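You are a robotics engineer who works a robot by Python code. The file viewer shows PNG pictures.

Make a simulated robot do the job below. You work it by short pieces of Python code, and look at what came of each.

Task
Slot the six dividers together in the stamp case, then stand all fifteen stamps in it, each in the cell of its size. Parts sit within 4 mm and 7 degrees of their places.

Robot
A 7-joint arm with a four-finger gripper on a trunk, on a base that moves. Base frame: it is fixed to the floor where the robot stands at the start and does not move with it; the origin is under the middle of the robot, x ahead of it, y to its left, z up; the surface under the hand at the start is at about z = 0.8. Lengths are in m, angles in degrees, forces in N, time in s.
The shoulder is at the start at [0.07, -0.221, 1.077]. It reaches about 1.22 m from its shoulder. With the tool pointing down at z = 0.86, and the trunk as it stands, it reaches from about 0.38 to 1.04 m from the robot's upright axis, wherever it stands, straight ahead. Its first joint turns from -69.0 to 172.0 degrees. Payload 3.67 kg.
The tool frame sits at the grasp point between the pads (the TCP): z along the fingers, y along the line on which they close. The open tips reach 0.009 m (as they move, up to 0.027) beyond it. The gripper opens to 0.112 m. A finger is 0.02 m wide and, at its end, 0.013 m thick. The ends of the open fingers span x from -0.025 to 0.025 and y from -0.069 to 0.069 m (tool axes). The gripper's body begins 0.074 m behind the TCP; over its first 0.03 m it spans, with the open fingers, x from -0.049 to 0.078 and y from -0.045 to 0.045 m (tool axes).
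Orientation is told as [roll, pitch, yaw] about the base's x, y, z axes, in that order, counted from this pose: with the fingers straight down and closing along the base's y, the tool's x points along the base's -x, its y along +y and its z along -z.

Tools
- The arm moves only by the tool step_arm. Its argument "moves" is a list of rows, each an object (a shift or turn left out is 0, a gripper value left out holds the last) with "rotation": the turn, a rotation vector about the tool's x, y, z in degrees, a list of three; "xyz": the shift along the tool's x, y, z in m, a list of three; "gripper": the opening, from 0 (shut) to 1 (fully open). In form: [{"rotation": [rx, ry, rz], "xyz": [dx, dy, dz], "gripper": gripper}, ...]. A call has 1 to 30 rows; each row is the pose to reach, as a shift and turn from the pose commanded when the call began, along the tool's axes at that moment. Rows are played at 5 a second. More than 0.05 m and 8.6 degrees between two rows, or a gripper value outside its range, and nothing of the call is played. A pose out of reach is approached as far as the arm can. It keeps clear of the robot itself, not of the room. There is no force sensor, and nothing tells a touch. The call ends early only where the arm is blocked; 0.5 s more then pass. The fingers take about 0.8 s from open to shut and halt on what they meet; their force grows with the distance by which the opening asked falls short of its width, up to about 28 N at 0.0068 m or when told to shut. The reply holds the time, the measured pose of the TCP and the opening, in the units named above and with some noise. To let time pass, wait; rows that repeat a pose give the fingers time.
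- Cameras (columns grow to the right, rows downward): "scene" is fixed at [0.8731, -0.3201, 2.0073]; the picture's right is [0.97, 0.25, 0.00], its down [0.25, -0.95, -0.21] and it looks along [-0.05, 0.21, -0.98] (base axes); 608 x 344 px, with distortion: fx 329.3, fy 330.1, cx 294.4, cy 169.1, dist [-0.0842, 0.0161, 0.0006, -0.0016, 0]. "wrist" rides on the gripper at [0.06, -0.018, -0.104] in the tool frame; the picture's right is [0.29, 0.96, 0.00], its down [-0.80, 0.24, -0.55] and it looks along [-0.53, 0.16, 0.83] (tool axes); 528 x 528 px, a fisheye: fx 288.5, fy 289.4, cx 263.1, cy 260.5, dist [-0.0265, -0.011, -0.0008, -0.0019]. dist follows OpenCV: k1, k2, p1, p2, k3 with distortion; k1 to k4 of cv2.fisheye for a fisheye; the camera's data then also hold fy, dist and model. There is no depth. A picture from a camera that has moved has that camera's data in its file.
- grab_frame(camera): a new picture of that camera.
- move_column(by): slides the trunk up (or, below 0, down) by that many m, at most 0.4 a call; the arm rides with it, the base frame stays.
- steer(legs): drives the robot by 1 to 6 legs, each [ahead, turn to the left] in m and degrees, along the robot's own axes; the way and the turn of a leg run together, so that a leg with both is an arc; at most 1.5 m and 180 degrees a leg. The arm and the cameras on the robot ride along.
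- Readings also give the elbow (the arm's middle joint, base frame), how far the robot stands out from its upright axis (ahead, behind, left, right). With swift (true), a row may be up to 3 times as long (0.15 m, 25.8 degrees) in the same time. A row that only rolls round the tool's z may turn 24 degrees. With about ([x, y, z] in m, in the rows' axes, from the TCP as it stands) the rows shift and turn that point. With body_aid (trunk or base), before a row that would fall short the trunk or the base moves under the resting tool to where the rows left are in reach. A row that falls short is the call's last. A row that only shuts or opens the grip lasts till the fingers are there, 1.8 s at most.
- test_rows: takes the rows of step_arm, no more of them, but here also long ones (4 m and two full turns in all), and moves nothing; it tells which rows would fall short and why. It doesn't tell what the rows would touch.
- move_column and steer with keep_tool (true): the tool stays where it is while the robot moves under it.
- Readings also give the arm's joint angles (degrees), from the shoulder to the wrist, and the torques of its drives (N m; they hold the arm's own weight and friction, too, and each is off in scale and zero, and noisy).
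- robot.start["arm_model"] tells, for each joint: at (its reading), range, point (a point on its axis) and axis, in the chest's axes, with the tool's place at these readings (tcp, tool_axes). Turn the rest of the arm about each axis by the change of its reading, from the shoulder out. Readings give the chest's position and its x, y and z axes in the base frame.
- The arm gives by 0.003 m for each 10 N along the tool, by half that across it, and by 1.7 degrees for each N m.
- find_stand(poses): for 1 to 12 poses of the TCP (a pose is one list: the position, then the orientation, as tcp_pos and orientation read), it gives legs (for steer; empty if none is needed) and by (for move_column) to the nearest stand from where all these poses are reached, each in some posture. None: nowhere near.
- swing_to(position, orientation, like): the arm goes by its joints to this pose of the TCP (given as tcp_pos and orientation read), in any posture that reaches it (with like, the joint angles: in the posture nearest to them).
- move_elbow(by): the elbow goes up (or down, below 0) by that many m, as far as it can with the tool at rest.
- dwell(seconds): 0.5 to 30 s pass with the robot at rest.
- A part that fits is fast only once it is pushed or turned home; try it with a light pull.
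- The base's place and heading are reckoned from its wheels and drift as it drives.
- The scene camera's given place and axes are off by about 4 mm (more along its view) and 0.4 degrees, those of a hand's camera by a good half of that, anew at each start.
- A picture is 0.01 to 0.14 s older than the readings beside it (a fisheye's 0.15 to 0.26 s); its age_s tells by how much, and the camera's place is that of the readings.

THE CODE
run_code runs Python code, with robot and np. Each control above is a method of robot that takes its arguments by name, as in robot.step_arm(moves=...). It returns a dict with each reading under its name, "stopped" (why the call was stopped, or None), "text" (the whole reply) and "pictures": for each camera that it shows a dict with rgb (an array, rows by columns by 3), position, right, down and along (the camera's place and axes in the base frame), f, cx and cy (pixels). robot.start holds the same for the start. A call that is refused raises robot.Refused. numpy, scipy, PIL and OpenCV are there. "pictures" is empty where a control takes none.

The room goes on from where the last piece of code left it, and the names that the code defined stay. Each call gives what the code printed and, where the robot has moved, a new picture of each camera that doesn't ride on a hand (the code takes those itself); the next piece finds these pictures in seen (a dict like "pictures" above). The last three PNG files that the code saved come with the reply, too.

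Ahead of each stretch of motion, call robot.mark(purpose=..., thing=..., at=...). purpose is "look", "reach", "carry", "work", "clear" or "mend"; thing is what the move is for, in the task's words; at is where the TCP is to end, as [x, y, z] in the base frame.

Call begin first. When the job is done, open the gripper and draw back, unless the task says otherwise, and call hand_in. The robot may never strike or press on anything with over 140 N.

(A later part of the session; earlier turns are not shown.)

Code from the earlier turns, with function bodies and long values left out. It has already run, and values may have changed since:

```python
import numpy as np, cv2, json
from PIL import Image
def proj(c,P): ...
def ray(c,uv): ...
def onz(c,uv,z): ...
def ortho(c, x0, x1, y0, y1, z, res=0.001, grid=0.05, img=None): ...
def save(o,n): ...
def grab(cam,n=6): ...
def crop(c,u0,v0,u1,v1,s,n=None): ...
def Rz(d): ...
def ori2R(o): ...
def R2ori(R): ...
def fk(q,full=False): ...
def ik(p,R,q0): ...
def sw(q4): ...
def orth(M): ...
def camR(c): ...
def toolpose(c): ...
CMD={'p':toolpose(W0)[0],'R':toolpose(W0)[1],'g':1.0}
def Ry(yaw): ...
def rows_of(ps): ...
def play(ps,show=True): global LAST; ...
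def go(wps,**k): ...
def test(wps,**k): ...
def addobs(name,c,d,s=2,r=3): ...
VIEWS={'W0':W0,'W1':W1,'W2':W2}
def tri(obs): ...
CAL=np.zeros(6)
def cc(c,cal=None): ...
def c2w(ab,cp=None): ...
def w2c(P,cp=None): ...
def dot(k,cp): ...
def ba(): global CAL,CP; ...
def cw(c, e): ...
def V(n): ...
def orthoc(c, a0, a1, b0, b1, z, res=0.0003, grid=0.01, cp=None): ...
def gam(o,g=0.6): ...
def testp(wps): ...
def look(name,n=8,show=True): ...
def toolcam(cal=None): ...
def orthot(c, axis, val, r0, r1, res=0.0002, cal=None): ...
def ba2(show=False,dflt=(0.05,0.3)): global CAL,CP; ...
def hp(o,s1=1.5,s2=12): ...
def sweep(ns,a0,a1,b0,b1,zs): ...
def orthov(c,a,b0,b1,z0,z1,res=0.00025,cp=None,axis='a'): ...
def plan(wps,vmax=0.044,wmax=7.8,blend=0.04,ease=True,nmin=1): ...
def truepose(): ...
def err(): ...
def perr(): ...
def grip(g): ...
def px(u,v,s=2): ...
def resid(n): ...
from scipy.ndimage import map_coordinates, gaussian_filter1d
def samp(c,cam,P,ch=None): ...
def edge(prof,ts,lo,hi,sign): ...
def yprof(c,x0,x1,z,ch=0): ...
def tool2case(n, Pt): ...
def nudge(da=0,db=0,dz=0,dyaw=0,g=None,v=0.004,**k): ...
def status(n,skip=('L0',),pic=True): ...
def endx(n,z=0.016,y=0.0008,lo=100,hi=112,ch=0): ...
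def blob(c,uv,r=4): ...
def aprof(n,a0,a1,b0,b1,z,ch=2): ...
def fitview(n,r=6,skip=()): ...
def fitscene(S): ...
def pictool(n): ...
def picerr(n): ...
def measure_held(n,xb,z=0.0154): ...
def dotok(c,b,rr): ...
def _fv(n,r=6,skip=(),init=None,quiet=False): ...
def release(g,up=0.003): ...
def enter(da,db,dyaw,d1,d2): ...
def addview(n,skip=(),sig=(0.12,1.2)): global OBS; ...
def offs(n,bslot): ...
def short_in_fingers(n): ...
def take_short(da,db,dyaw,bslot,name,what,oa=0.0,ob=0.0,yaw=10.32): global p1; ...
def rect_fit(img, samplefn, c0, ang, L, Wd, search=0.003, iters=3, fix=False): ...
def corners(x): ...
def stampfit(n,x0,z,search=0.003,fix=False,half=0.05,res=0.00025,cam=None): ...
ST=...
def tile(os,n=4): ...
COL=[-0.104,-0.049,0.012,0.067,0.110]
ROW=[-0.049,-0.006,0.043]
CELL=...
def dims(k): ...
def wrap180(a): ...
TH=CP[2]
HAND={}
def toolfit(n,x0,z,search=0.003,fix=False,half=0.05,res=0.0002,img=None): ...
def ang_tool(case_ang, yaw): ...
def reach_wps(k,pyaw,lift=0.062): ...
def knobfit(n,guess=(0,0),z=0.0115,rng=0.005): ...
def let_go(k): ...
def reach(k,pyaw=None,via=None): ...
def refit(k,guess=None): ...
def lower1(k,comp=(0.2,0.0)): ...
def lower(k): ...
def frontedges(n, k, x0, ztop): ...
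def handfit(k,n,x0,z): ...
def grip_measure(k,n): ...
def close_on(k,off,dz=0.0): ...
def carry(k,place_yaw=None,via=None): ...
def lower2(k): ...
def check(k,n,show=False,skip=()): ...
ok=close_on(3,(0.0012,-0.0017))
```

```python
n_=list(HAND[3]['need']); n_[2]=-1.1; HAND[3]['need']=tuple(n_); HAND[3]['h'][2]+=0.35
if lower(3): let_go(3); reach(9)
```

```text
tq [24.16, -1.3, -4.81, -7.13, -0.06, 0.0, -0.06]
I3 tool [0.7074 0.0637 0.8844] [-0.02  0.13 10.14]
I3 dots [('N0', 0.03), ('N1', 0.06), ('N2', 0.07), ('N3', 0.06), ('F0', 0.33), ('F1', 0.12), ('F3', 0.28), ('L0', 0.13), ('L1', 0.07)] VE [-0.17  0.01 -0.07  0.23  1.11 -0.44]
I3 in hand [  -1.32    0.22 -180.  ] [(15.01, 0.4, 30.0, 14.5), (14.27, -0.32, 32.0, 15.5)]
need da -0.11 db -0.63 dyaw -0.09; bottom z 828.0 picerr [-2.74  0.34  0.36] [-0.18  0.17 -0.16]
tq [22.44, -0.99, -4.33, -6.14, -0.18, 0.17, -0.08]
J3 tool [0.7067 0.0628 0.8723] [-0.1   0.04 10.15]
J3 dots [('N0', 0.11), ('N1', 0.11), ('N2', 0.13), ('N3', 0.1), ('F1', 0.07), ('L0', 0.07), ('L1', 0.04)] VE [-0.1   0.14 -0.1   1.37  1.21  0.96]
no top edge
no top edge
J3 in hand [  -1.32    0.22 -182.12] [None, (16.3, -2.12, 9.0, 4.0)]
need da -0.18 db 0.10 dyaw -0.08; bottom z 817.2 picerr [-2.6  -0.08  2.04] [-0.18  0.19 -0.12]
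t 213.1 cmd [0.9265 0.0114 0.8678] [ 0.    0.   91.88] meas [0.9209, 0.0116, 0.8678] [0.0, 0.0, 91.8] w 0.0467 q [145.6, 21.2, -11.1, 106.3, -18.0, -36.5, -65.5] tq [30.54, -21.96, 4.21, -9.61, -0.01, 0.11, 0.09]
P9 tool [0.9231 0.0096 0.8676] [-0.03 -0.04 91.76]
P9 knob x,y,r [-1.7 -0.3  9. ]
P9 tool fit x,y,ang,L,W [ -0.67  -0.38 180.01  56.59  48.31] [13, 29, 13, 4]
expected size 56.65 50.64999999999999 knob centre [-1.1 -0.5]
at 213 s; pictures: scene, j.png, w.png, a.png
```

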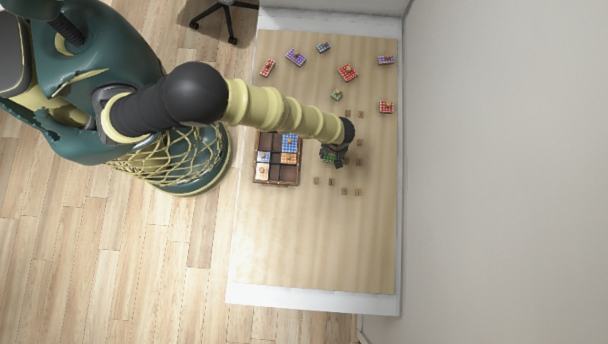

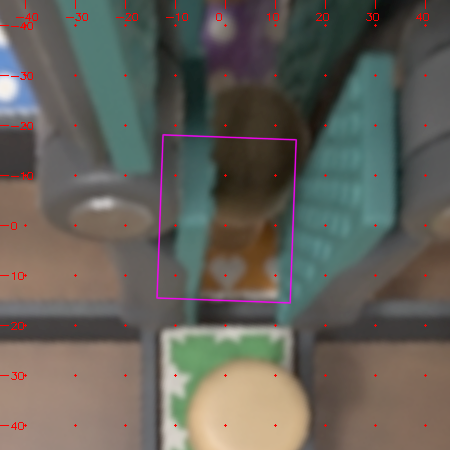

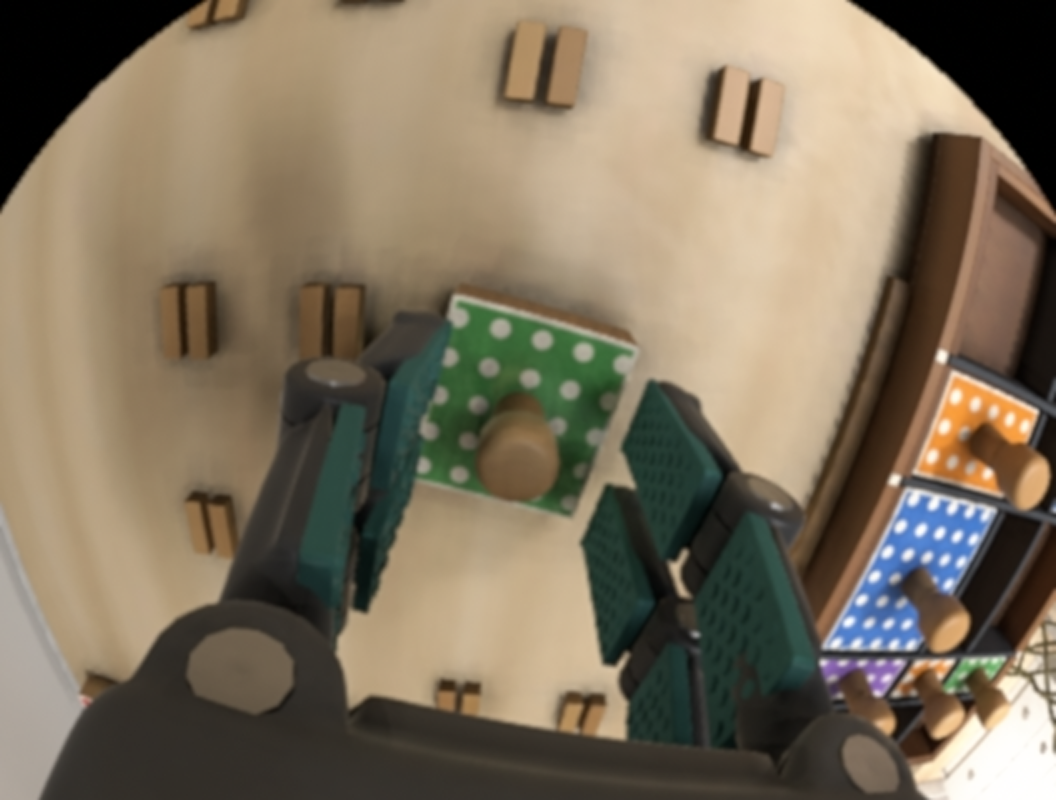

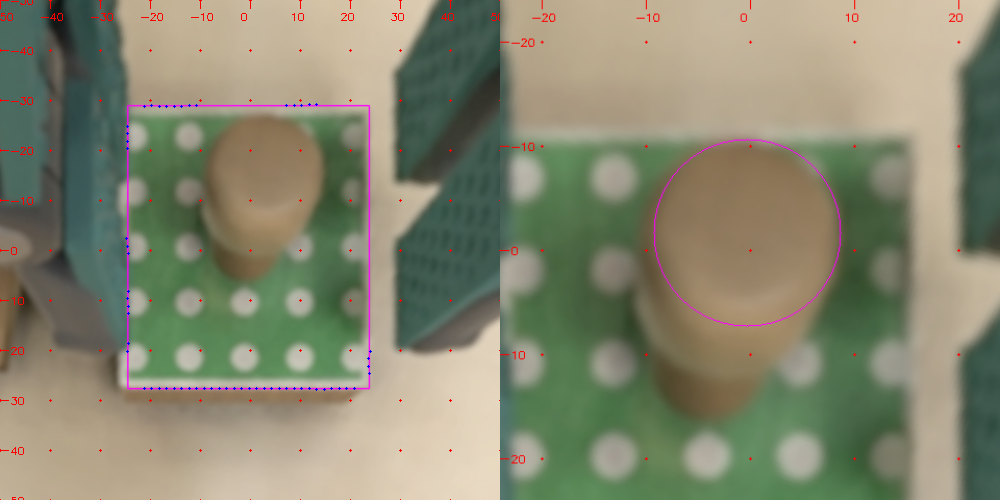

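```python
if close_on(9,(-0.0007,-0.0012)): o=carry(9)
```

```text
t 214.0 cmd [0.9281 0.0108 0.8678] [ 0.    0.   91.88] meas [0.9231, 0.0099, 0.8681] [0.0, -0.1, 91.8] w 0.0156 q [145.5, 21.3, -11.1, 106.0, -18.0, -36.7, -65.6] tq [30.84, -21.46, 3.19, -8.57, -0.12, 0.14, -0.04]
G9 tool [0.9249 0.0102 0.8694] [ 0.16 -0.1  91.76]
G9 in hand [ -1.14   0.13 180.  ] [(27.19, 0.01, 92.0, 46.0), (27.57, -0.02, 77.0, 45.0)]
top of block at tool z 39.7
G9 in hand [ -1.23   0.18 180.  ] [(27.1, 0.01, 92.0, 46.0), (27.49, -0.02, 80.0, 45.5)]
t 218.0 cmd [0.751  0.1149 0.8961] [-0.    0.   10.18] meas [0.7474, 0.1146, 0.8972] [0.1, 0.0, 10.0] w 0.0156 q [151.6, -6.9, -12.2, 125.0, 24.0, -30.2, -5.6] tq [27.08, 1.44, -6.67, -7.58, 0.1, -0.02, 0.05]
H9 tool [0.7488 0.1139 0.896 ] [ 0.14 -0.08  9.86]
H9 dots [('F0', 0.13), ('F1', 0.04), ('F2', 0.13), ('L0', 0.08), ('L1', 0.06)] VE [-0.1  -0.06 -0.02  0.16  0.32 -0.64]
H9 in hand [ -1.21   0.25 179.92] [(27.12, -0.04, 95.0, 47.0), (27.85, -0.13, 92.0, 45.5)]
need da -0.80 db 0.62 dyaw 0.16; bottom z 839.0 picerr [-1.99 -0.52 -0.71] [ 0.03 -0.12 -0.34]
at 219 s; pictures: scene, g.png, w.png, a.png
```

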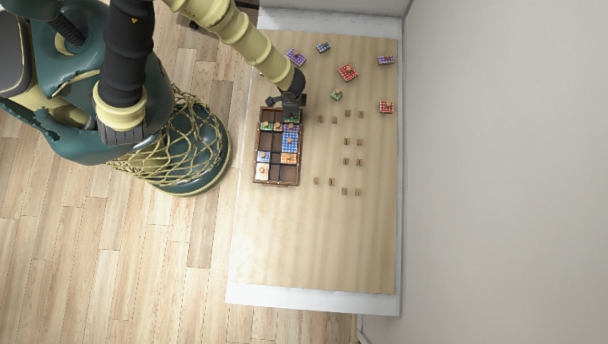

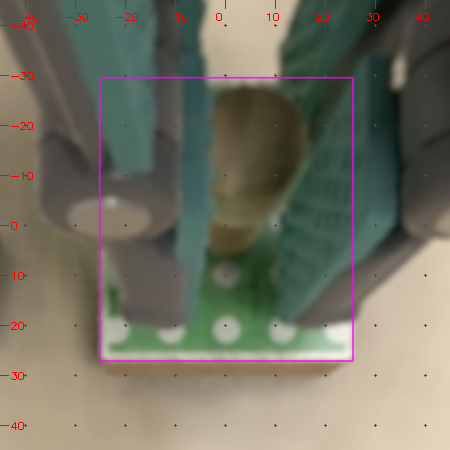

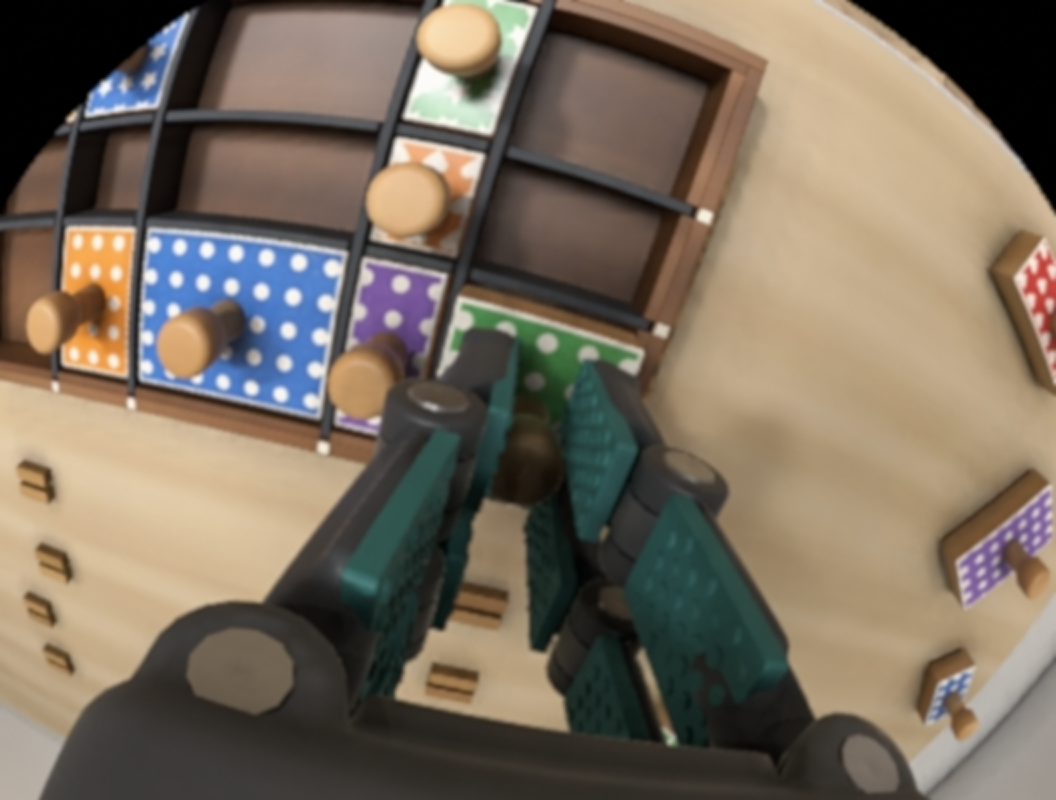

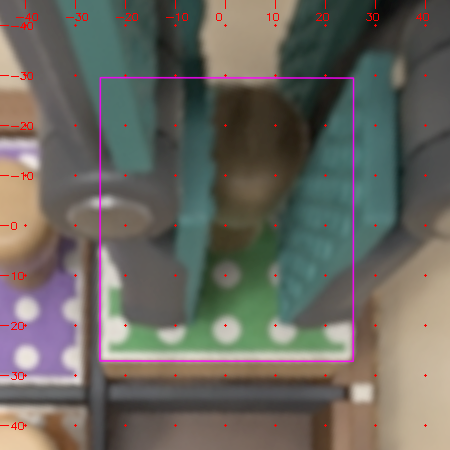

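```python
if lower(9): let_go(9); reach(8)
```

```text
tq [27.3, 0.36, -6.13, -7.57, 0.05, -0.04, 0.01]
I9 tool [0.7481 0.1135 0.8836] [-0.   -0.07 10.46]
I9 dots [('F0', 0.13), ('F1', 0.07), ('F2', 0.24), ('L0', 0.1), ('L1', 0.05)] VE [-0.02 -0.1  -0.11 -0.46  0.47  1.09]
I9 in hand [ -1.22   0.27 180.08] [(27.11, -0.09, 95.0, 47.0), (26.53, 0.26, 93.0, 47.0)]
need da 0.44 db 0.60 dyaw -0.35; bottom z 828.3 picerr [-2.28 -1.08 -0.38] [-0.04 -0.16  0.01]
tq [25.98, -0.65, -4.44, -6.53, 0.17, -0.26, 0.01]
J9 tool [0.746  0.1146 0.8741] [ 0.02 -0.15 10.03]
J9 dots [('F0', 0.22), ('F1', 0.04), ('F2', 0.17), ('L0', 0.05), ('L1', 0.08)] VE [ 0.01 -0.06 -0.18  2.02  1.13 -0.55]
code98:7: RuntimeWarning: invalid value encountered in scalar divide
  w=np.array([q[2]*q[3]**2 for q in es]); r2=float(np.dot(w,[q[1] for q in es])/w.sum())
no top edge
code97:16: RuntimeWarning: invalid value encountered in scalar divide
  if not(inner.min()/inner.max()>0.72 and inner[0]>=inner[1]-2 and inner.min()>1.35*outer.min() and outer[0]>1.25*outer[2]): continue
handfit failed Initial guess is outside of provided bounds
need da -0.29 db -1.05 dyaw 0.15; bottom z 817.2 picerr [-1.82  0.22  1.97] [ 0.02 -0.22 -0.32]
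t 224.1 cmd [0.8956 0.2537 0.8678] [ -0.     0.   -24.92] meas [0.8918, 0.254, 0.8678] [-0.3, 0.1, -24.9] w 0.0461 q [135.1, -11.9, -14.5, 96.5, 27.0, -44.0, 35.5] tq [37.94, 5.34, -9.26, -9.23, 0.08, 0.06, -0.07]
P8 tool [0.8927 0.2532 0.8673] [ -0.37   0.12 -24.87]
P8 knob x,y,r [ 1.4 -0.5 10. ]
P8 tool fit x,y,ang,L,W [   5.93 -125.75   92.26   38.65   32.65] [0, 0, 0, 3]
expected size 38.65 32.65 knob centre [ 2.  -0.7]
at 224 s; pictures: scene, j.png, w.png, a.png
```

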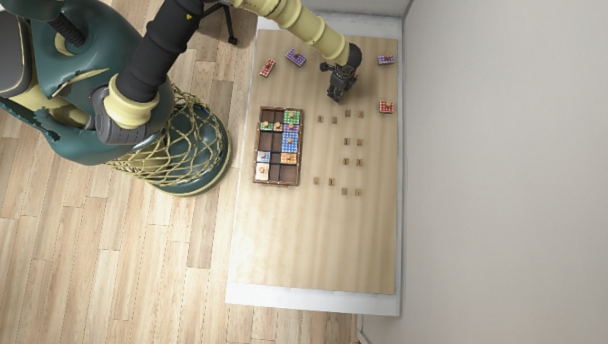

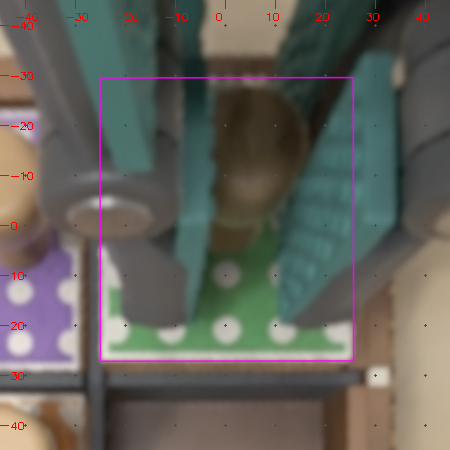

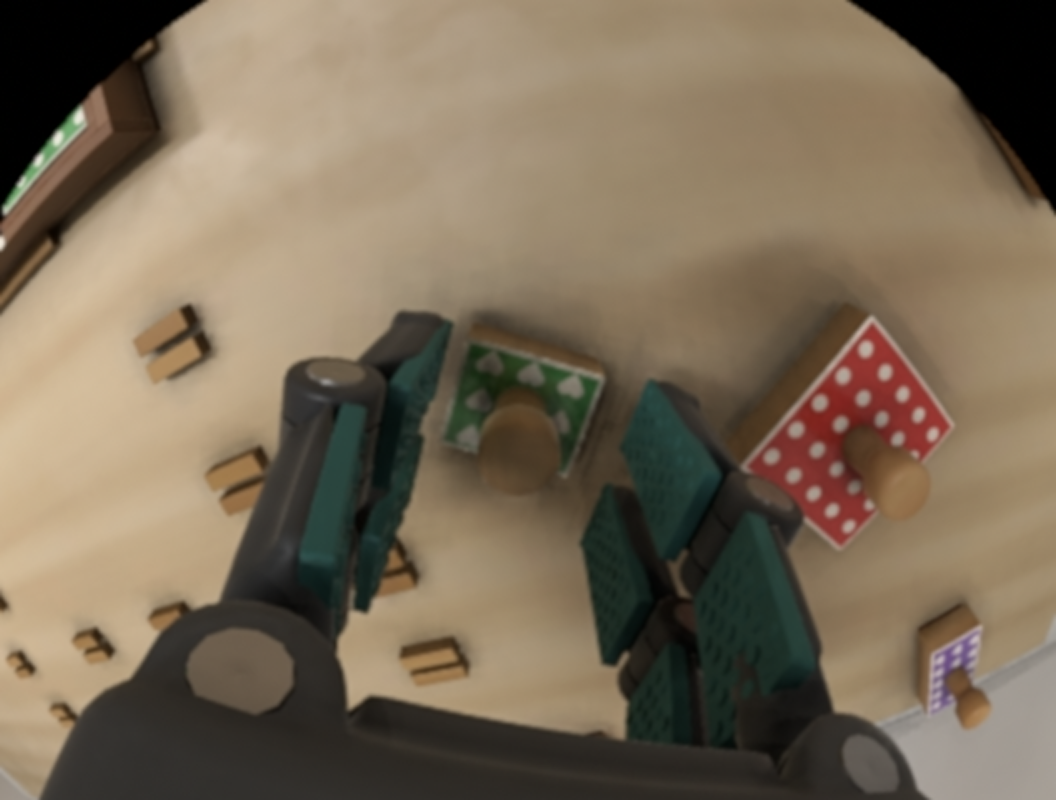

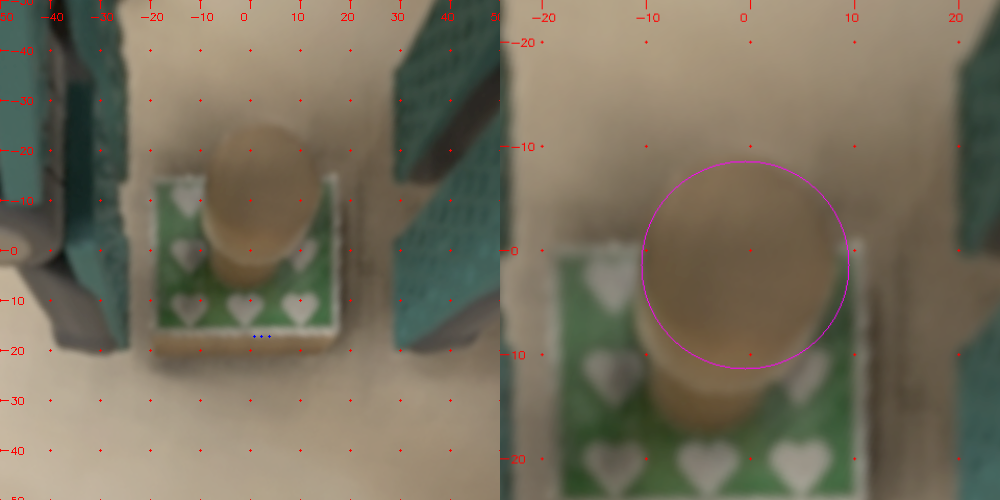

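```python
_rect_fit=rect_fit
def rect_fit(img,*a,**k):
    g=max(1.0,200/np.percentile(img[150:260,215:320].min(2),98)); return _rect_fit(img.astype(np.float32)*g,*a,**k)
x,cnt,o=toolfit('P8',np.array([0.001,-0.0011,90.2,0.03865,0.03265]),0.0392,0.0015); HAND[8]['pre']=x; save(o,'a.png')
if abs(x[0]-0.001)<0.001 and abs(x[1]+0.0011)<0.001: ok=close_on(8,x[:2])
```

```text
P8 tool fit x,y,ang,L,W [ 1.1  -1.24 90.27 38.36 32.28] [18, 8, 7, 22]
t 225.3 cmd [0.8928 0.2533 0.8678] [ -0.     0.   -24.92] meas [0.8884, 0.2532, 0.8685] [-0.3, 0.1, -24.9] w 0.0155 q [135.4, -11.9, -14.3, 97.0, 27.0, -43.8, 35.4] tq [36.49, 4.37, -8.76, -9.71, -0.02, -0.05, -0.06]
G8 tool [0.8893 0.2522 0.8686] [ -0.25   0.03 -24.83]
no top edge
no top edge
G8 in hand [-1.3   0.22 94.42] [None, (15.71, 4.42, 14.0, 23.0)]
top of block at tool z 39.0
no top edge
no top edge
G8 in hand [-1.3   0.22 94.41] [None, (15.74, 4.41, 14.0, 23.0)]
at 225 s; pictures: scene, a.png, g.png
```

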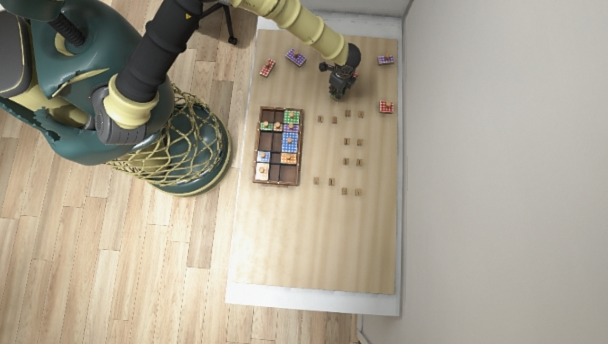

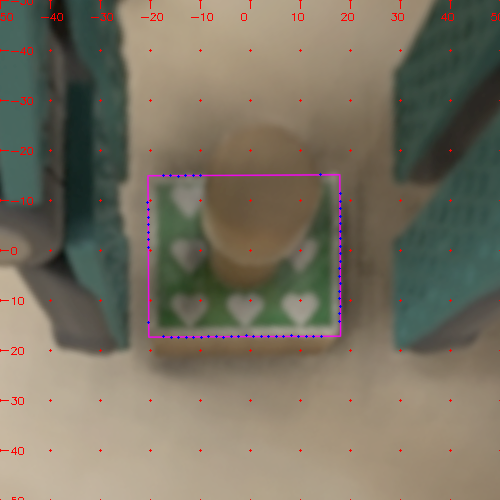

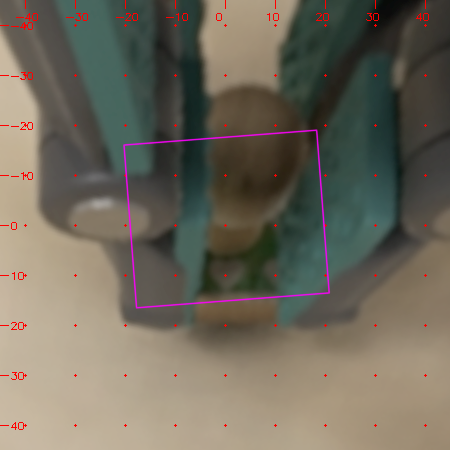

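```python
def gapview(n,x0=0.004,x1=0.024,z=0.0392):
    o=orthot(VIEWS[n],'z',z,(x0,x1),(-0.012,0.016),0.00004,CAL).astype(float); o=np.clip(o*230/np.percentile(o,99),0,255).astype(np.uint8); return gam(o,0.75)
def gapangle(n,x0,x1,z=0.0392,y0=-0.0035,y1=0.0085):
    # slope for which the x-profiles of the strip between the pads agree best
    t=toolcam(); c=VIEWS[n]['rgb'].astype(float); xs=np.arange(x0,x1,0.00005); ys=np.arange(y0,y1,0.0003); res=[]
    angs=np.arange(-7,7.01,0.1)
    for a in angs:
        X,Y=np.meshgrid(xs,ys,indexing='ij'); X=X-np.tan(np.radians(a))*(Y-ys.mean()); uv=proj(t,np.stack([X,Y,np.full_like(X,z)],-1))
        I=np.stack([np.log(map_coordinates(c[...,i],[uv[...,1],uv[...,0]],order=3,prefilter=False)+8) for i in range(3)],-1)
        G=np.gradient(I,axis=0); res.append((G.mean(1)**2).sum()/(G**2).mean(1).sum())
    return round(angs[np.argmax(res)],1),round(max(res),3)
for n in ('P8','G8'): print(n,gapangle(n,0.0125+(0.0024 if n=='P8' else 0),0.017+(0.0024 if n=='P8' else 0)),gapangle(n,0.017+(0.002 if n=='P8' else 0),0.021+(0.002 if n=='P8' else 0)))
for n in ('G3','H3'): print(n,gapangle(n,0.0125,0.017),gapangle(n,0.017,0.021))
save(np.hstack([gapview('P8'),gapview('G8')]),'a.png')
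```

```text
P8 (np.float64(1.1), np.float64(0.905)) (np.float64(2.2), np.float64(0.962))
G8 (np.float64(3.1), np.float64(0.916)) (np.float64(5.3), np.float64(0.882))
G3 (np.float64(4.3), np.float64(0.882)) (np.float64(1.1), np.float64(0.903))
H3 (np.float64(-0.5), np.float64(0.904)) (np.float64(-0.9), np.float64(0.967))
at 225 s; pictures: a.png
```

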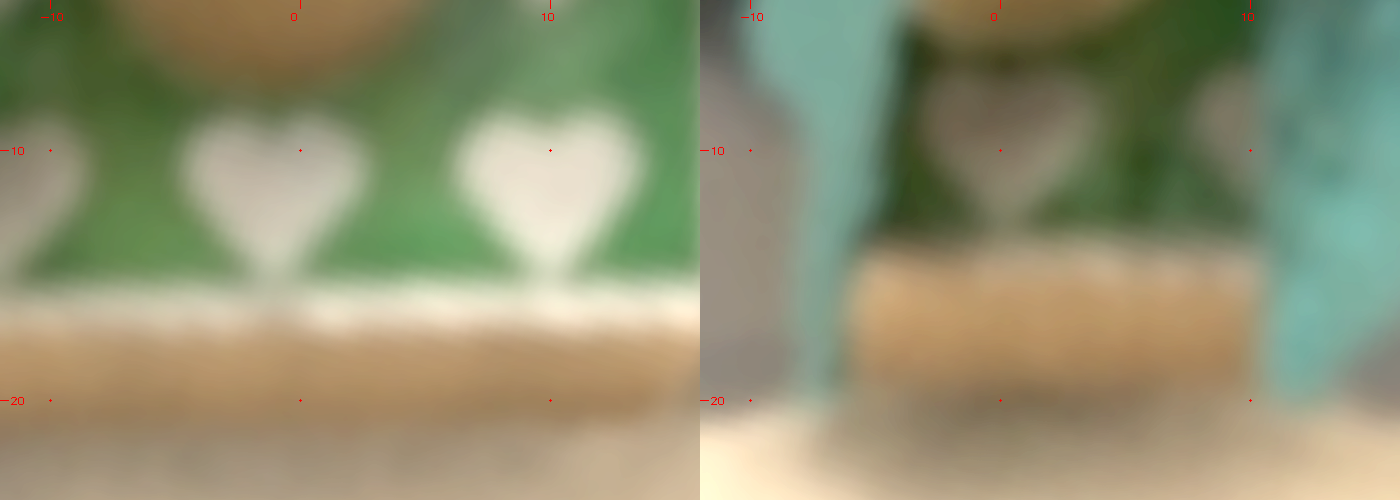

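```python
HAND[8]['g'][2]=90.6; HAND[8]['z']=0.0396
o=carry(8)
print(gapangle('H8',0.0125,0.017),gapangle('H8',0.017,0.021)); save(gapview('H8'),'b.png')
```

```text
t 228.8 cmd [ 0.7305 -0.0503  0.8961] [ 0.    0.   10.78] meas [0.7263, -0.0508, 0.8976] [0.0, 0.1, 10.8] w 0.0155 q [158.9, 7.8, -23.5, 134.2, 4.0, -23.4, -6.0] tq [21.72, -15.96, -2.06, -7.11, -0.05, -0.05, -0.08]
H8 tool [ 0.7292 -0.0505  0.8971] [-0.02 -0.1  10.68]
H8 dots [('N0', 0.14), ('N1', 0.1), ('N2', 0.07), ('N3', 0.06), ('F1', 0.35), ('R0', 0.04), ('R1', 0.14), ('L0', 0.09), ('L1', 0.27)] VE [-0.06  0.11 -0.04 -1.06 -0.72 -0.74]
H8 in hand [-1.12  0.22 88.94] [(15.21, 1.82, 13.0, 6.0), (15.6, -1.25, 31.0, 15.0)]
need da 0.18 db 0.82 dyaw -1.62; bottom z 839.8 picerr [-2.68 -0.57  0.13] [-0.06  0.02 -0.14]
(np.float64(1.1), np.float64(0.858)) (np.float64(-2.1), np.float64(0.967))
at 229 s; pictures: scene, w.png, a.png, b.png
```

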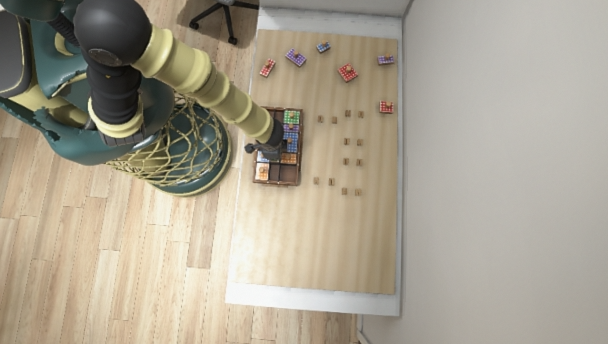

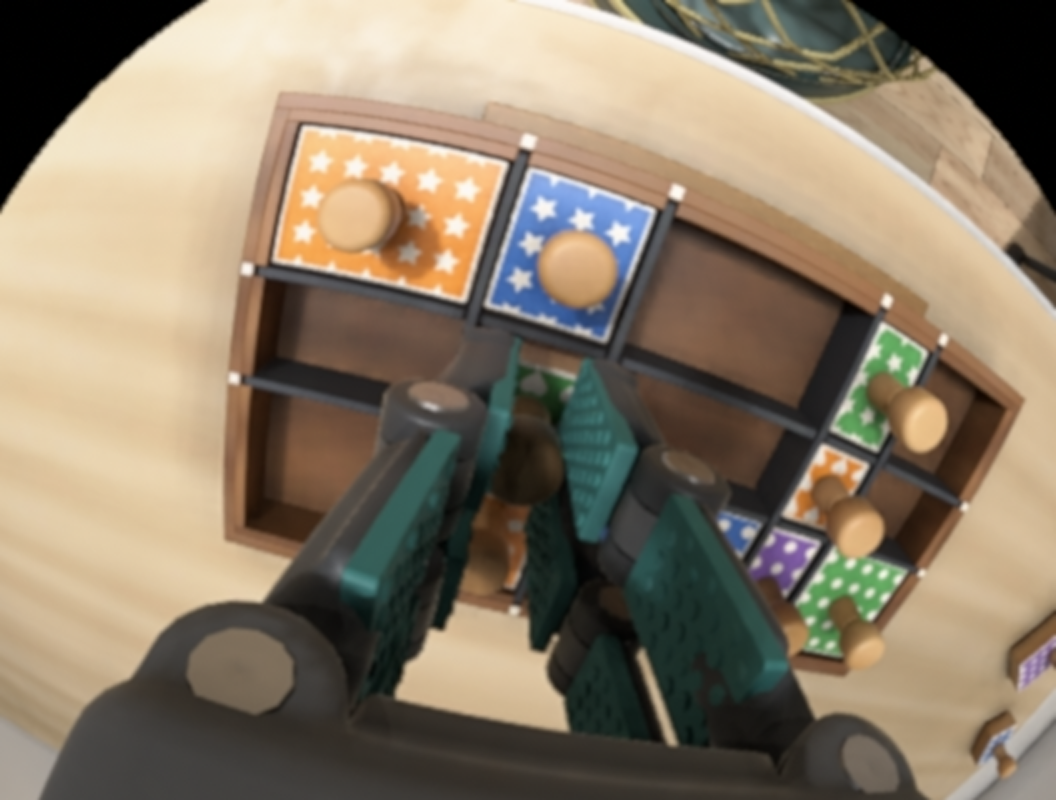

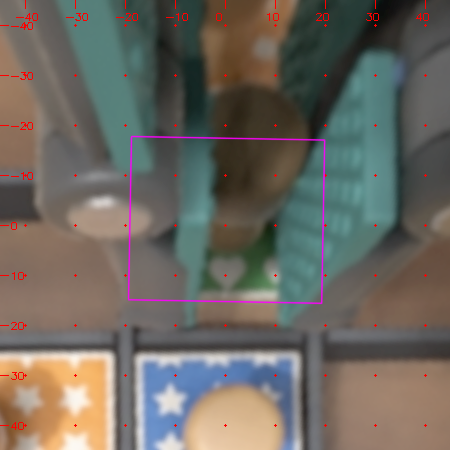

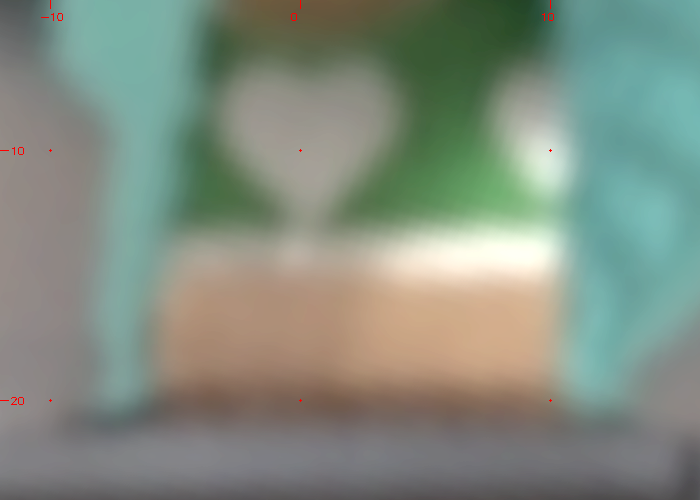

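```python
n_=list(HAND[8]['need']); n_[2]=-0.65; HAND[8]['need']=tuple(n_); HAND[8]['h'][2]=89.9
with np.errstate(all='ignore'):
    if lower(8): let_go(8); reach(7)
```

```text
tq [21.85, -14.75, -2.16, -7.0, 0.06, 0.12, -0.19]
I8 tool [ 0.7281 -0.0494  0.8848] [ 0.08 -0.07 10.21]
I8 dots [('N0', 0.25), ('N1', 0.21), ('N2', 0.06), ('N3', 0.08), ('F1', 0.37), ('R0', 0.18), ('R1', 0.08), ('L0', 0.24), ('L1', 0.25)] VE [-0.14  0.15 -0.1   0.06  0.28  0.07]
I8 in hand [-1.45  0.22 89.1 ] [(14.88, -0.53, 27.0, 13.5), (14.17, -1.11, 33.0, 16.0)]
need da -0.32 db -1.06 dyaw -0.13; bottom z 828.3 picerr [-2.42  0.49  0.38] [-0.04  0.1  -0.02]
tq [20.63, -13.68, -0.28, -4.43, 0.29, -0.1, 0.05]
J8 tool [ 0.7279 -0.0504  0.8727] [-0.14 -0.01 10.16]
J8 dots [('N0', 0.21), ('N1', 0.09), ('N2', 0.12), ('N3', 0.12), ('F1', 0.4), ('R0', 0.22), ('R1', 0.08), ('L0', 0.21), ('L1', 0.1)] VE [ 0.11  0.01 -0.06 -1.1   0.    0.66]
no top edge
handfit failed Initial guess is outside of provided bounds
need da 0.71 db -0.51 dyaw -0.12; bottom z 817.0 picerr [-3.4   0.46  1.76] [-0.04 -0.02  0.03]
t 236.5 cmd [0.9147 0.3576 0.8678] [ 0.    0.   46.88] meas [0.9101, 0.3575, 0.8685] [-0.1, 0.1, 46.7] w 0.0466 q [131.0, -3.7, 1.7, 83.8, 1.4, -47.2, -10.9] tq [39.92, 2.9, -1.35, -11.06, 0.01, 0.12, 0.0]
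P7 tool [0.9118 0.3556 0.8665] [-0.03  0.05 46.76]
P7 knob x,y,r [-3.5 -0.7  9.1]
P7 tool fit x,y,ang,L,W [ -1.01  -1.15 -90.49  62.85  57.08] [3, 7, 39, 33]
expected size 62.65 56.65 knob centre [-2.9 -0.9]
at 236 s; pictures: scene, j.png, w.png, a.png
```

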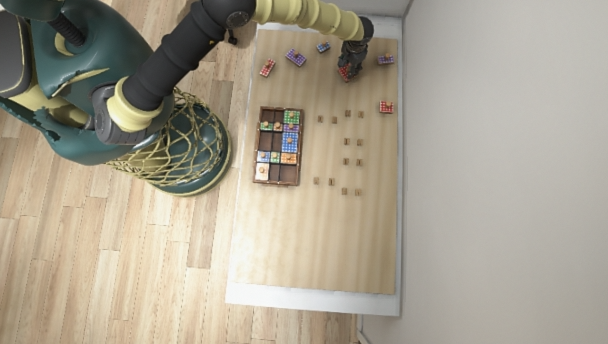

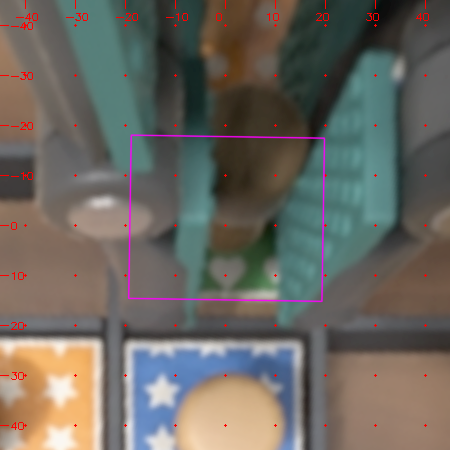

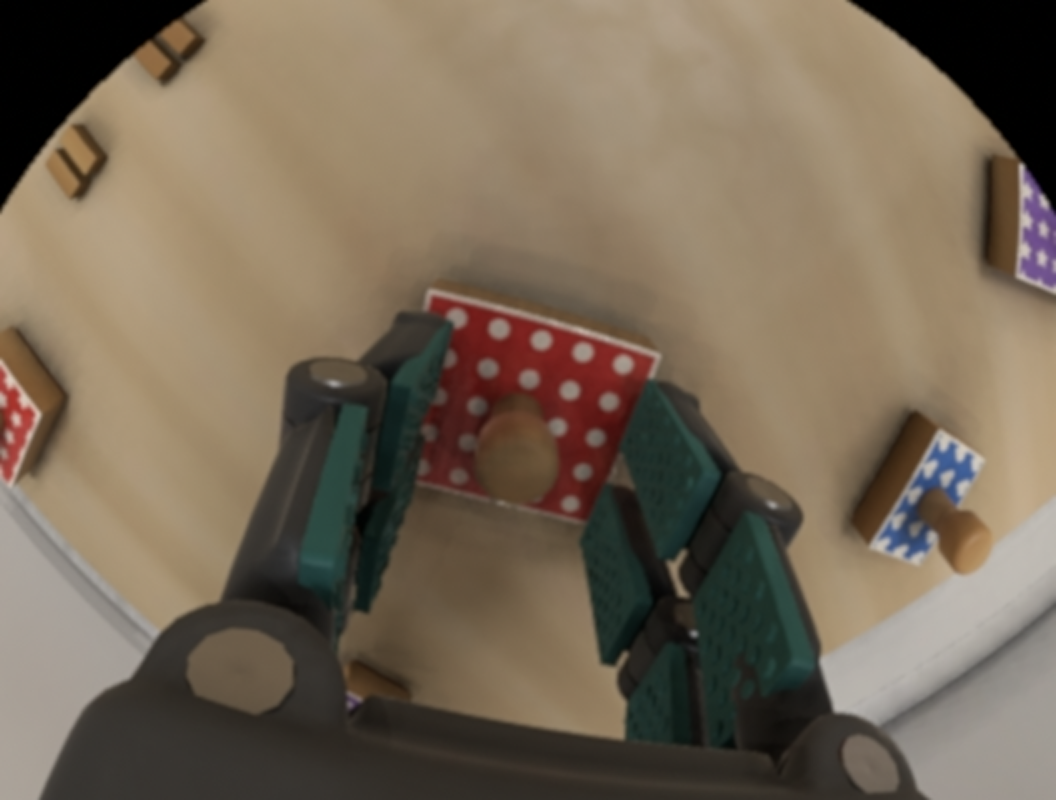

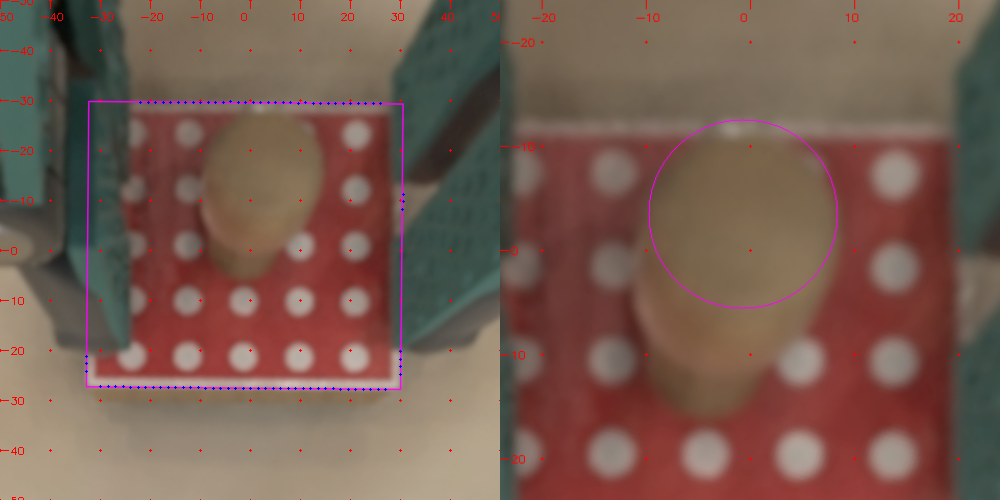

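```python
np.seterr(all='ignore')
x,cnt,o=stampfit('P7',np.array([*ST[11][:3],*dims(11)[:2]]),0.8283,0.005); print(11,(x*[1e3,1e3,1,1e3,1e3]).round(1),cnt); save(o,'s.png'); X11=x
if close_on(7,(-0.001,-0.00115)): o=carry(7)
Image.open('s.png').save('s2.png')
```

```text
11 [144.3 426.   35.5  50.3  33.7] [19, 19, 7, 30]
t 237.8 cmd [0.9156 0.3564 0.8678] [ 0.    0.   46.88] meas [0.9113, 0.3563, 0.8674] [0.0, 0.1, 46.7] w 0.0156 q [131.0, -3.5, 1.6, 83.8, 1.4, -47.2, -11.0] tq [40.31, 4.27, -1.46, -11.53, -0.01, 0.0, 0.08]
G7 tool [0.9124 0.3548 0.8677] [ 0.    0.17 46.86]
G7 in hand [ -1.25   0.31 -89.94] [(27.08, -0.01, 118.0, 58.5), (27.55, 0.15, 102.0, 57.5)]
top of block at tool z 39.2
G7 in hand [ -1.25   0.31 -89.94] [(27.08, -0.01, 118.0, 58.5), (27.55, 0.14, 102.0, 57.5)]
t 241.9 cmd [ 0.7884 -0.096   0.8957] [-0.    0.   10.24] meas [0.7846, -0.0959, 0.8955] [0.1, 0.1, 10.4] w 0.0156 q [157.4, 12.8, -28.0, 127.2, 0.1, -27.1, -8.0] tq [21.96, -20.71, -1.44, -8.37, 0.01, -0.14, -0.06]
H7 tool [ 0.7864 -0.0971  0.8956] [ 0.08  0.12 10.4 ]
H7 dots [('N0', 0.18), ('N1', 0.05), ('N2', 0.09), ('F2', 0.04), ('F3', 0.21), ('R0', 0.08), ('R1', 0.14), ('L1', 0.58)] VE [-0.05 -0.12 -0.08 -1.33  0.28  0.  ]
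H7 in hand [ -1.28   0.3  -89.95] [(27.05, 0.03, 119.0, 59.0), (27.71, 0.08, 117.0, 59.0)]
need da 0.50 db 0.62 dyaw -0.18; bottom z 839.7 picerr [-3.22 -0.42 -0.02] [0.01 0.01 0.08]
at 242 s; pictures: scene, w.png, a.png, s2.png
```

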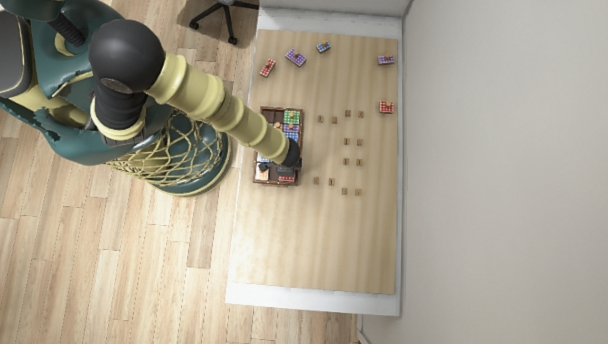

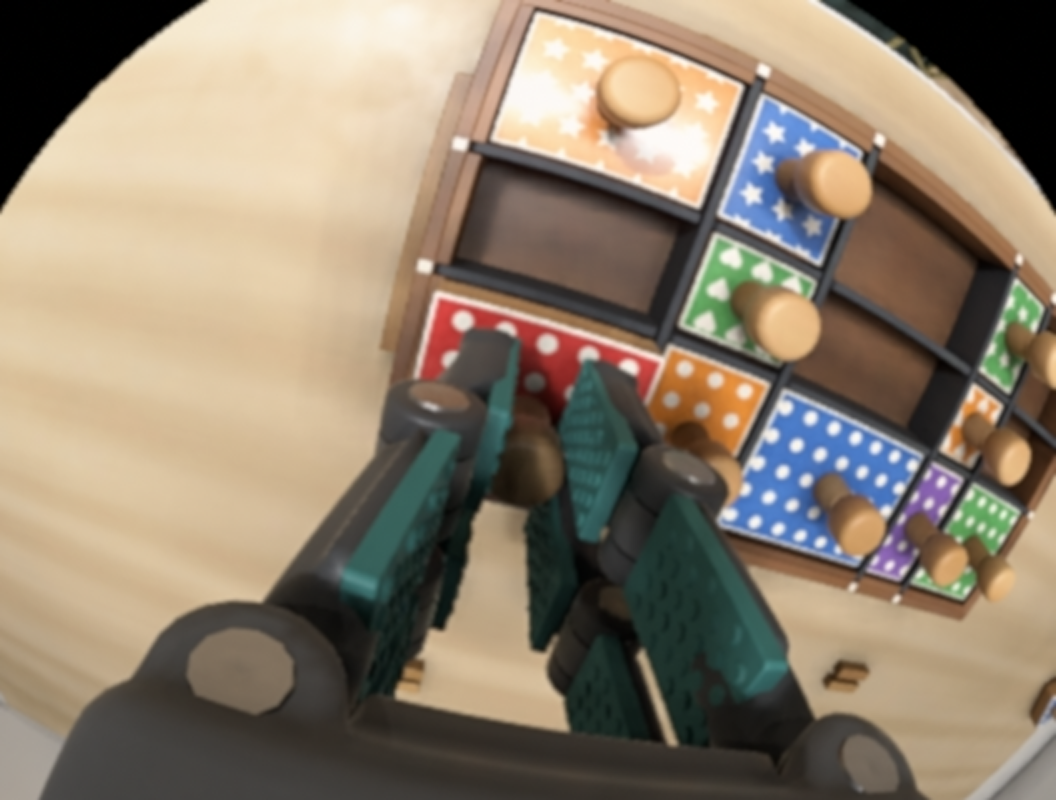

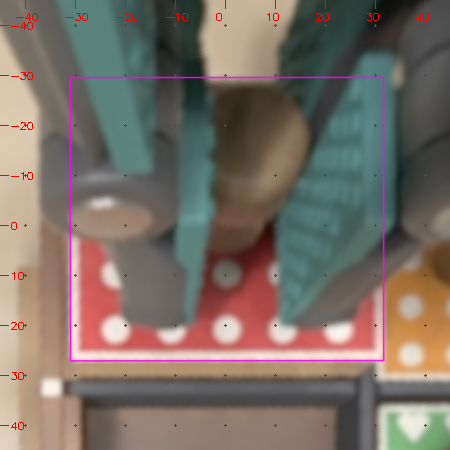

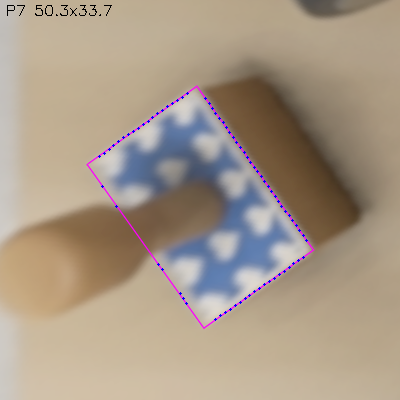

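```python
ST[11]=list(X11[:3])
if lower(7): let_go(7); reach(1,pyaw=TH+10.9)
```

```text
tq [23.14, -20.89, -0.85, -7.57, -0.1, -0.01, -0.01]
I7 tool [ 0.7864 -0.0952  0.8845] [0.05 0.09 9.81]
I7 dots [('N0', 0.2), ('N1', 0.03), ('N2', 0.22), ('F2', 0.12), ('F3', 0.1), ('R0', 0.03), ('R1', 0.16), ('L1', 0.41)] VE [-0.04 -0.08  0.01 -1.34 -0.1  -0.12]
I7 in hand [ -1.27   0.18 -90.13] [(27.06, -0.01, 118.0, 58.5), (26.6, -0.24, 118.0, 59.0)]
need da 0.42 db -0.84 dyaw 0.31; bottom z 828.4 picerr [-3.42  0.57  0.4 ] [-0.01  0.03 -0.23]
tq [22.11, -20.23, -0.94, -7.49, 0.05, -0.17, -0.05]
J7 tool [ 0.787  -0.0969  0.873 ] [0.14 0.05 9.93]
J7 dots [('N0', 0.15), ('N1', 0.01), ('F2', 0.09), ('F3', 0.12), ('R0', 0.05), ('R1', 0.16)] VE [-0.02  0.03 -0.11 -1.43  0.78 -0.84]
no top edge
handfit failed Initial guess is outside of provided bounds
need da 0.26 db 0.00 dyaw 0.32; bottom z 816.1 picerr [-3.42  0.03  0.9 ] [ 0.12  0.08 -0.4 ]
t 250.0 cmd [1.0517 0.4519 0.8678] [ 0.    0.   20.98] meas [1.0472, 0.4509, 0.8677] [-0.1, 0.3, 20.9] w 0.0468 q [110.7, -5.7, -5.9, 41.6, 8.1, -69.5, 12.5] tq [48.98, 0.8, -3.01, -13.45, 0.04, 0.02, -0.11]
P1 tool [1.0495 0.4505 0.8663] [ 0.04  0.22 20.85]
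P1 knob x,y,r [-4.7 -6.   9.9]
P1 tool fit x,y,ang,L,W [ -5.92  -7.03 182.69  62.65  37.31] [0, 4, 3, 5]
expected size 62.65 32.65 knob centre [-4.1 -6.2]
at 250 s; pictures: scene, j.png, w.png, a.png
```

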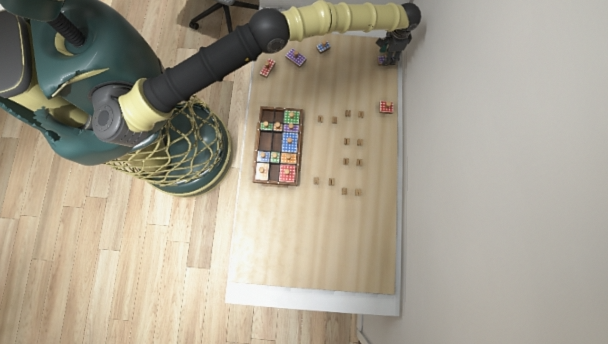

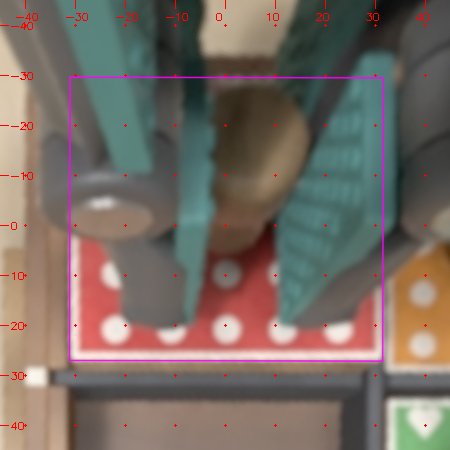

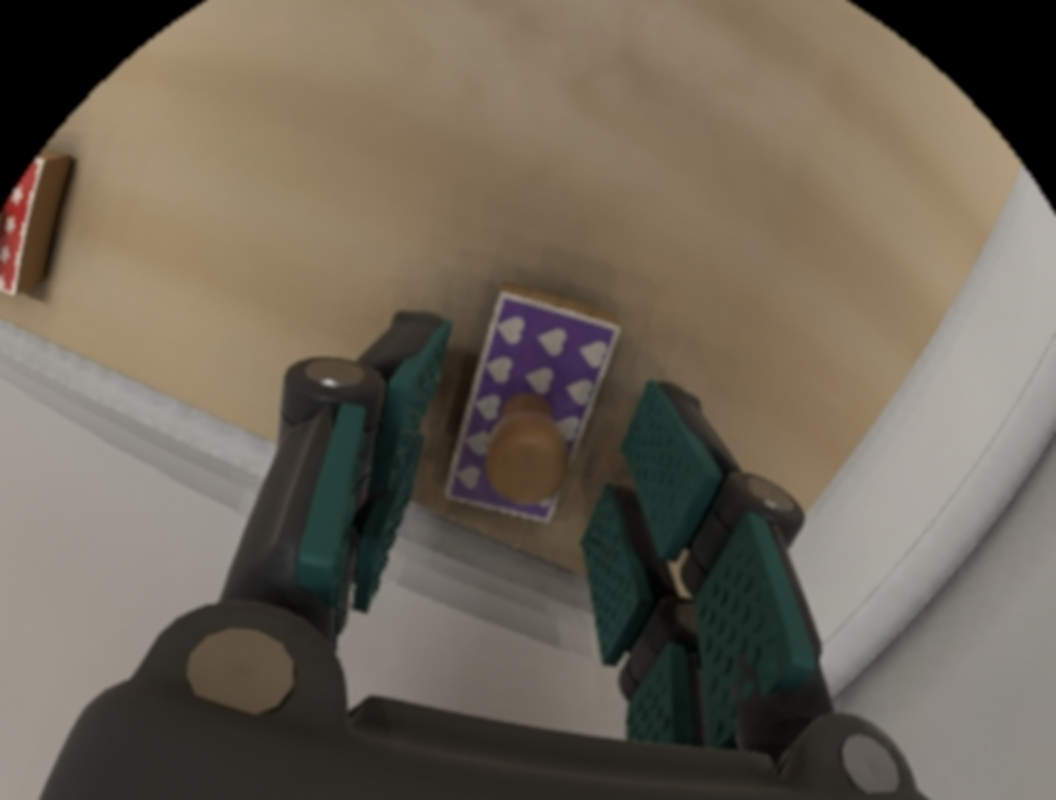

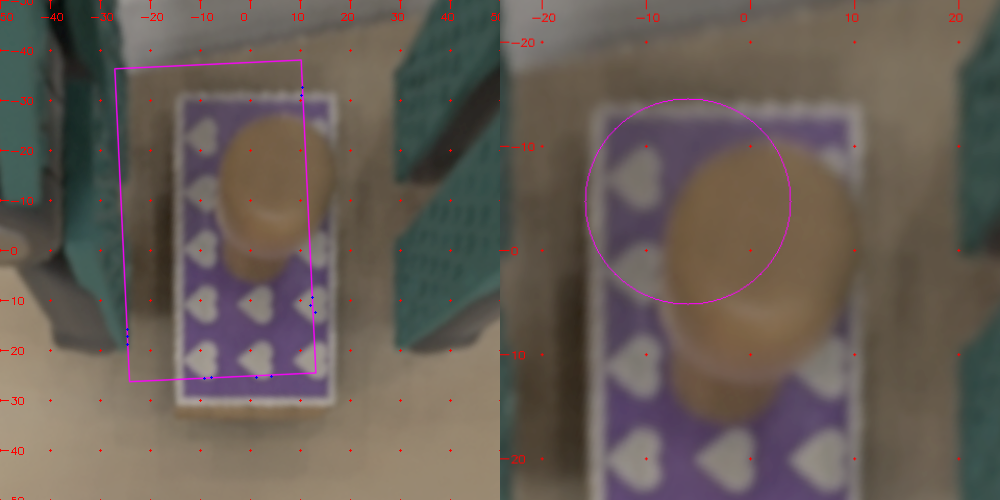

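```python
x,cnt,o=toolfit('P1',np.array([-0.0002,0.001,180,0.06265,0.03265]),0.0392,0.0015); HAND[1]['pre']=x; save(o,'s.png')
if abs(x[0]+0.0002)<0.001 and abs(x[1]-0.001)<0.001 and close_on(1,x[:2]):
    p0=CMD['p'].copy()
    o=carry(1,place_yaw=TH-90)
```

```text
P1 tool fit x,y,ang,L,W [ -0.27   1.01 179.86  62.73  32.39] [18, 18, 39, 30]
t 251.3 cmd [1.0505 0.4522 0.8678] [ 0.    0.   20.98] meas [1.0471, 0.452, 0.8673] [0.0, 0.4, 20.9] w 0.0157 q [110.8, -5.7, -5.8, 41.9, 8.1, -69.4, 12.5] tq [48.02, 1.76, -2.89, -13.22, 0.02, -0.12, -0.06]
G1 tool [1.0478 0.4519 0.8671] [ 0.17  0.25 20.91]
G1 in hand [ -1.33   0.21 178.75] [(30.0, -0.17, 59.0, 29.0), (29.31, -6.31, 17.0, 25.0)]
top of block at tool z 38.8
G1 in hand [ -1.26   0.17 178.74] [(30.07, -0.16, 59.0, 29.0), (29.38, -6.4, 17.0, 25.0)]
t 256.0 cmd [ 0.741  -0.1028  0.8954] [  0.     0.   -81.08] meas [0.7377, -0.1043, 0.8963] [-0.2, 0.0, -81.0] w 0.0157 q [152.5, -0.5, -35.9, 133.3, 34.9, -28.7, 50.1] tq [22.67, -11.41, -6.45, -6.93, 0.01, -0.11, 0.03]
H1 tool [ 0.7392 -0.1034  0.8954] [ -0.22  -0.21 -81.05]
H1 dots [('N0', 0.08), ('N1', 0.11), ('F1', 0.04)] VE [-0.    0.08 -0.11  0.09  0.62  0.17]
H1 in hand [ -1.29   0.22 179.63] [(30.04, -0.4, 57.0, 29.0), (30.87, -0.26, 38.0, 19.5)]
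need da -0.49 db 0.08 dyaw 0.88; bottom z 839.9 picerr [-1.98  0.32  0.22] [-0.19  0.31 -0.09]
at 257 s; pictures: scene, g.png, w.png, a.png
```

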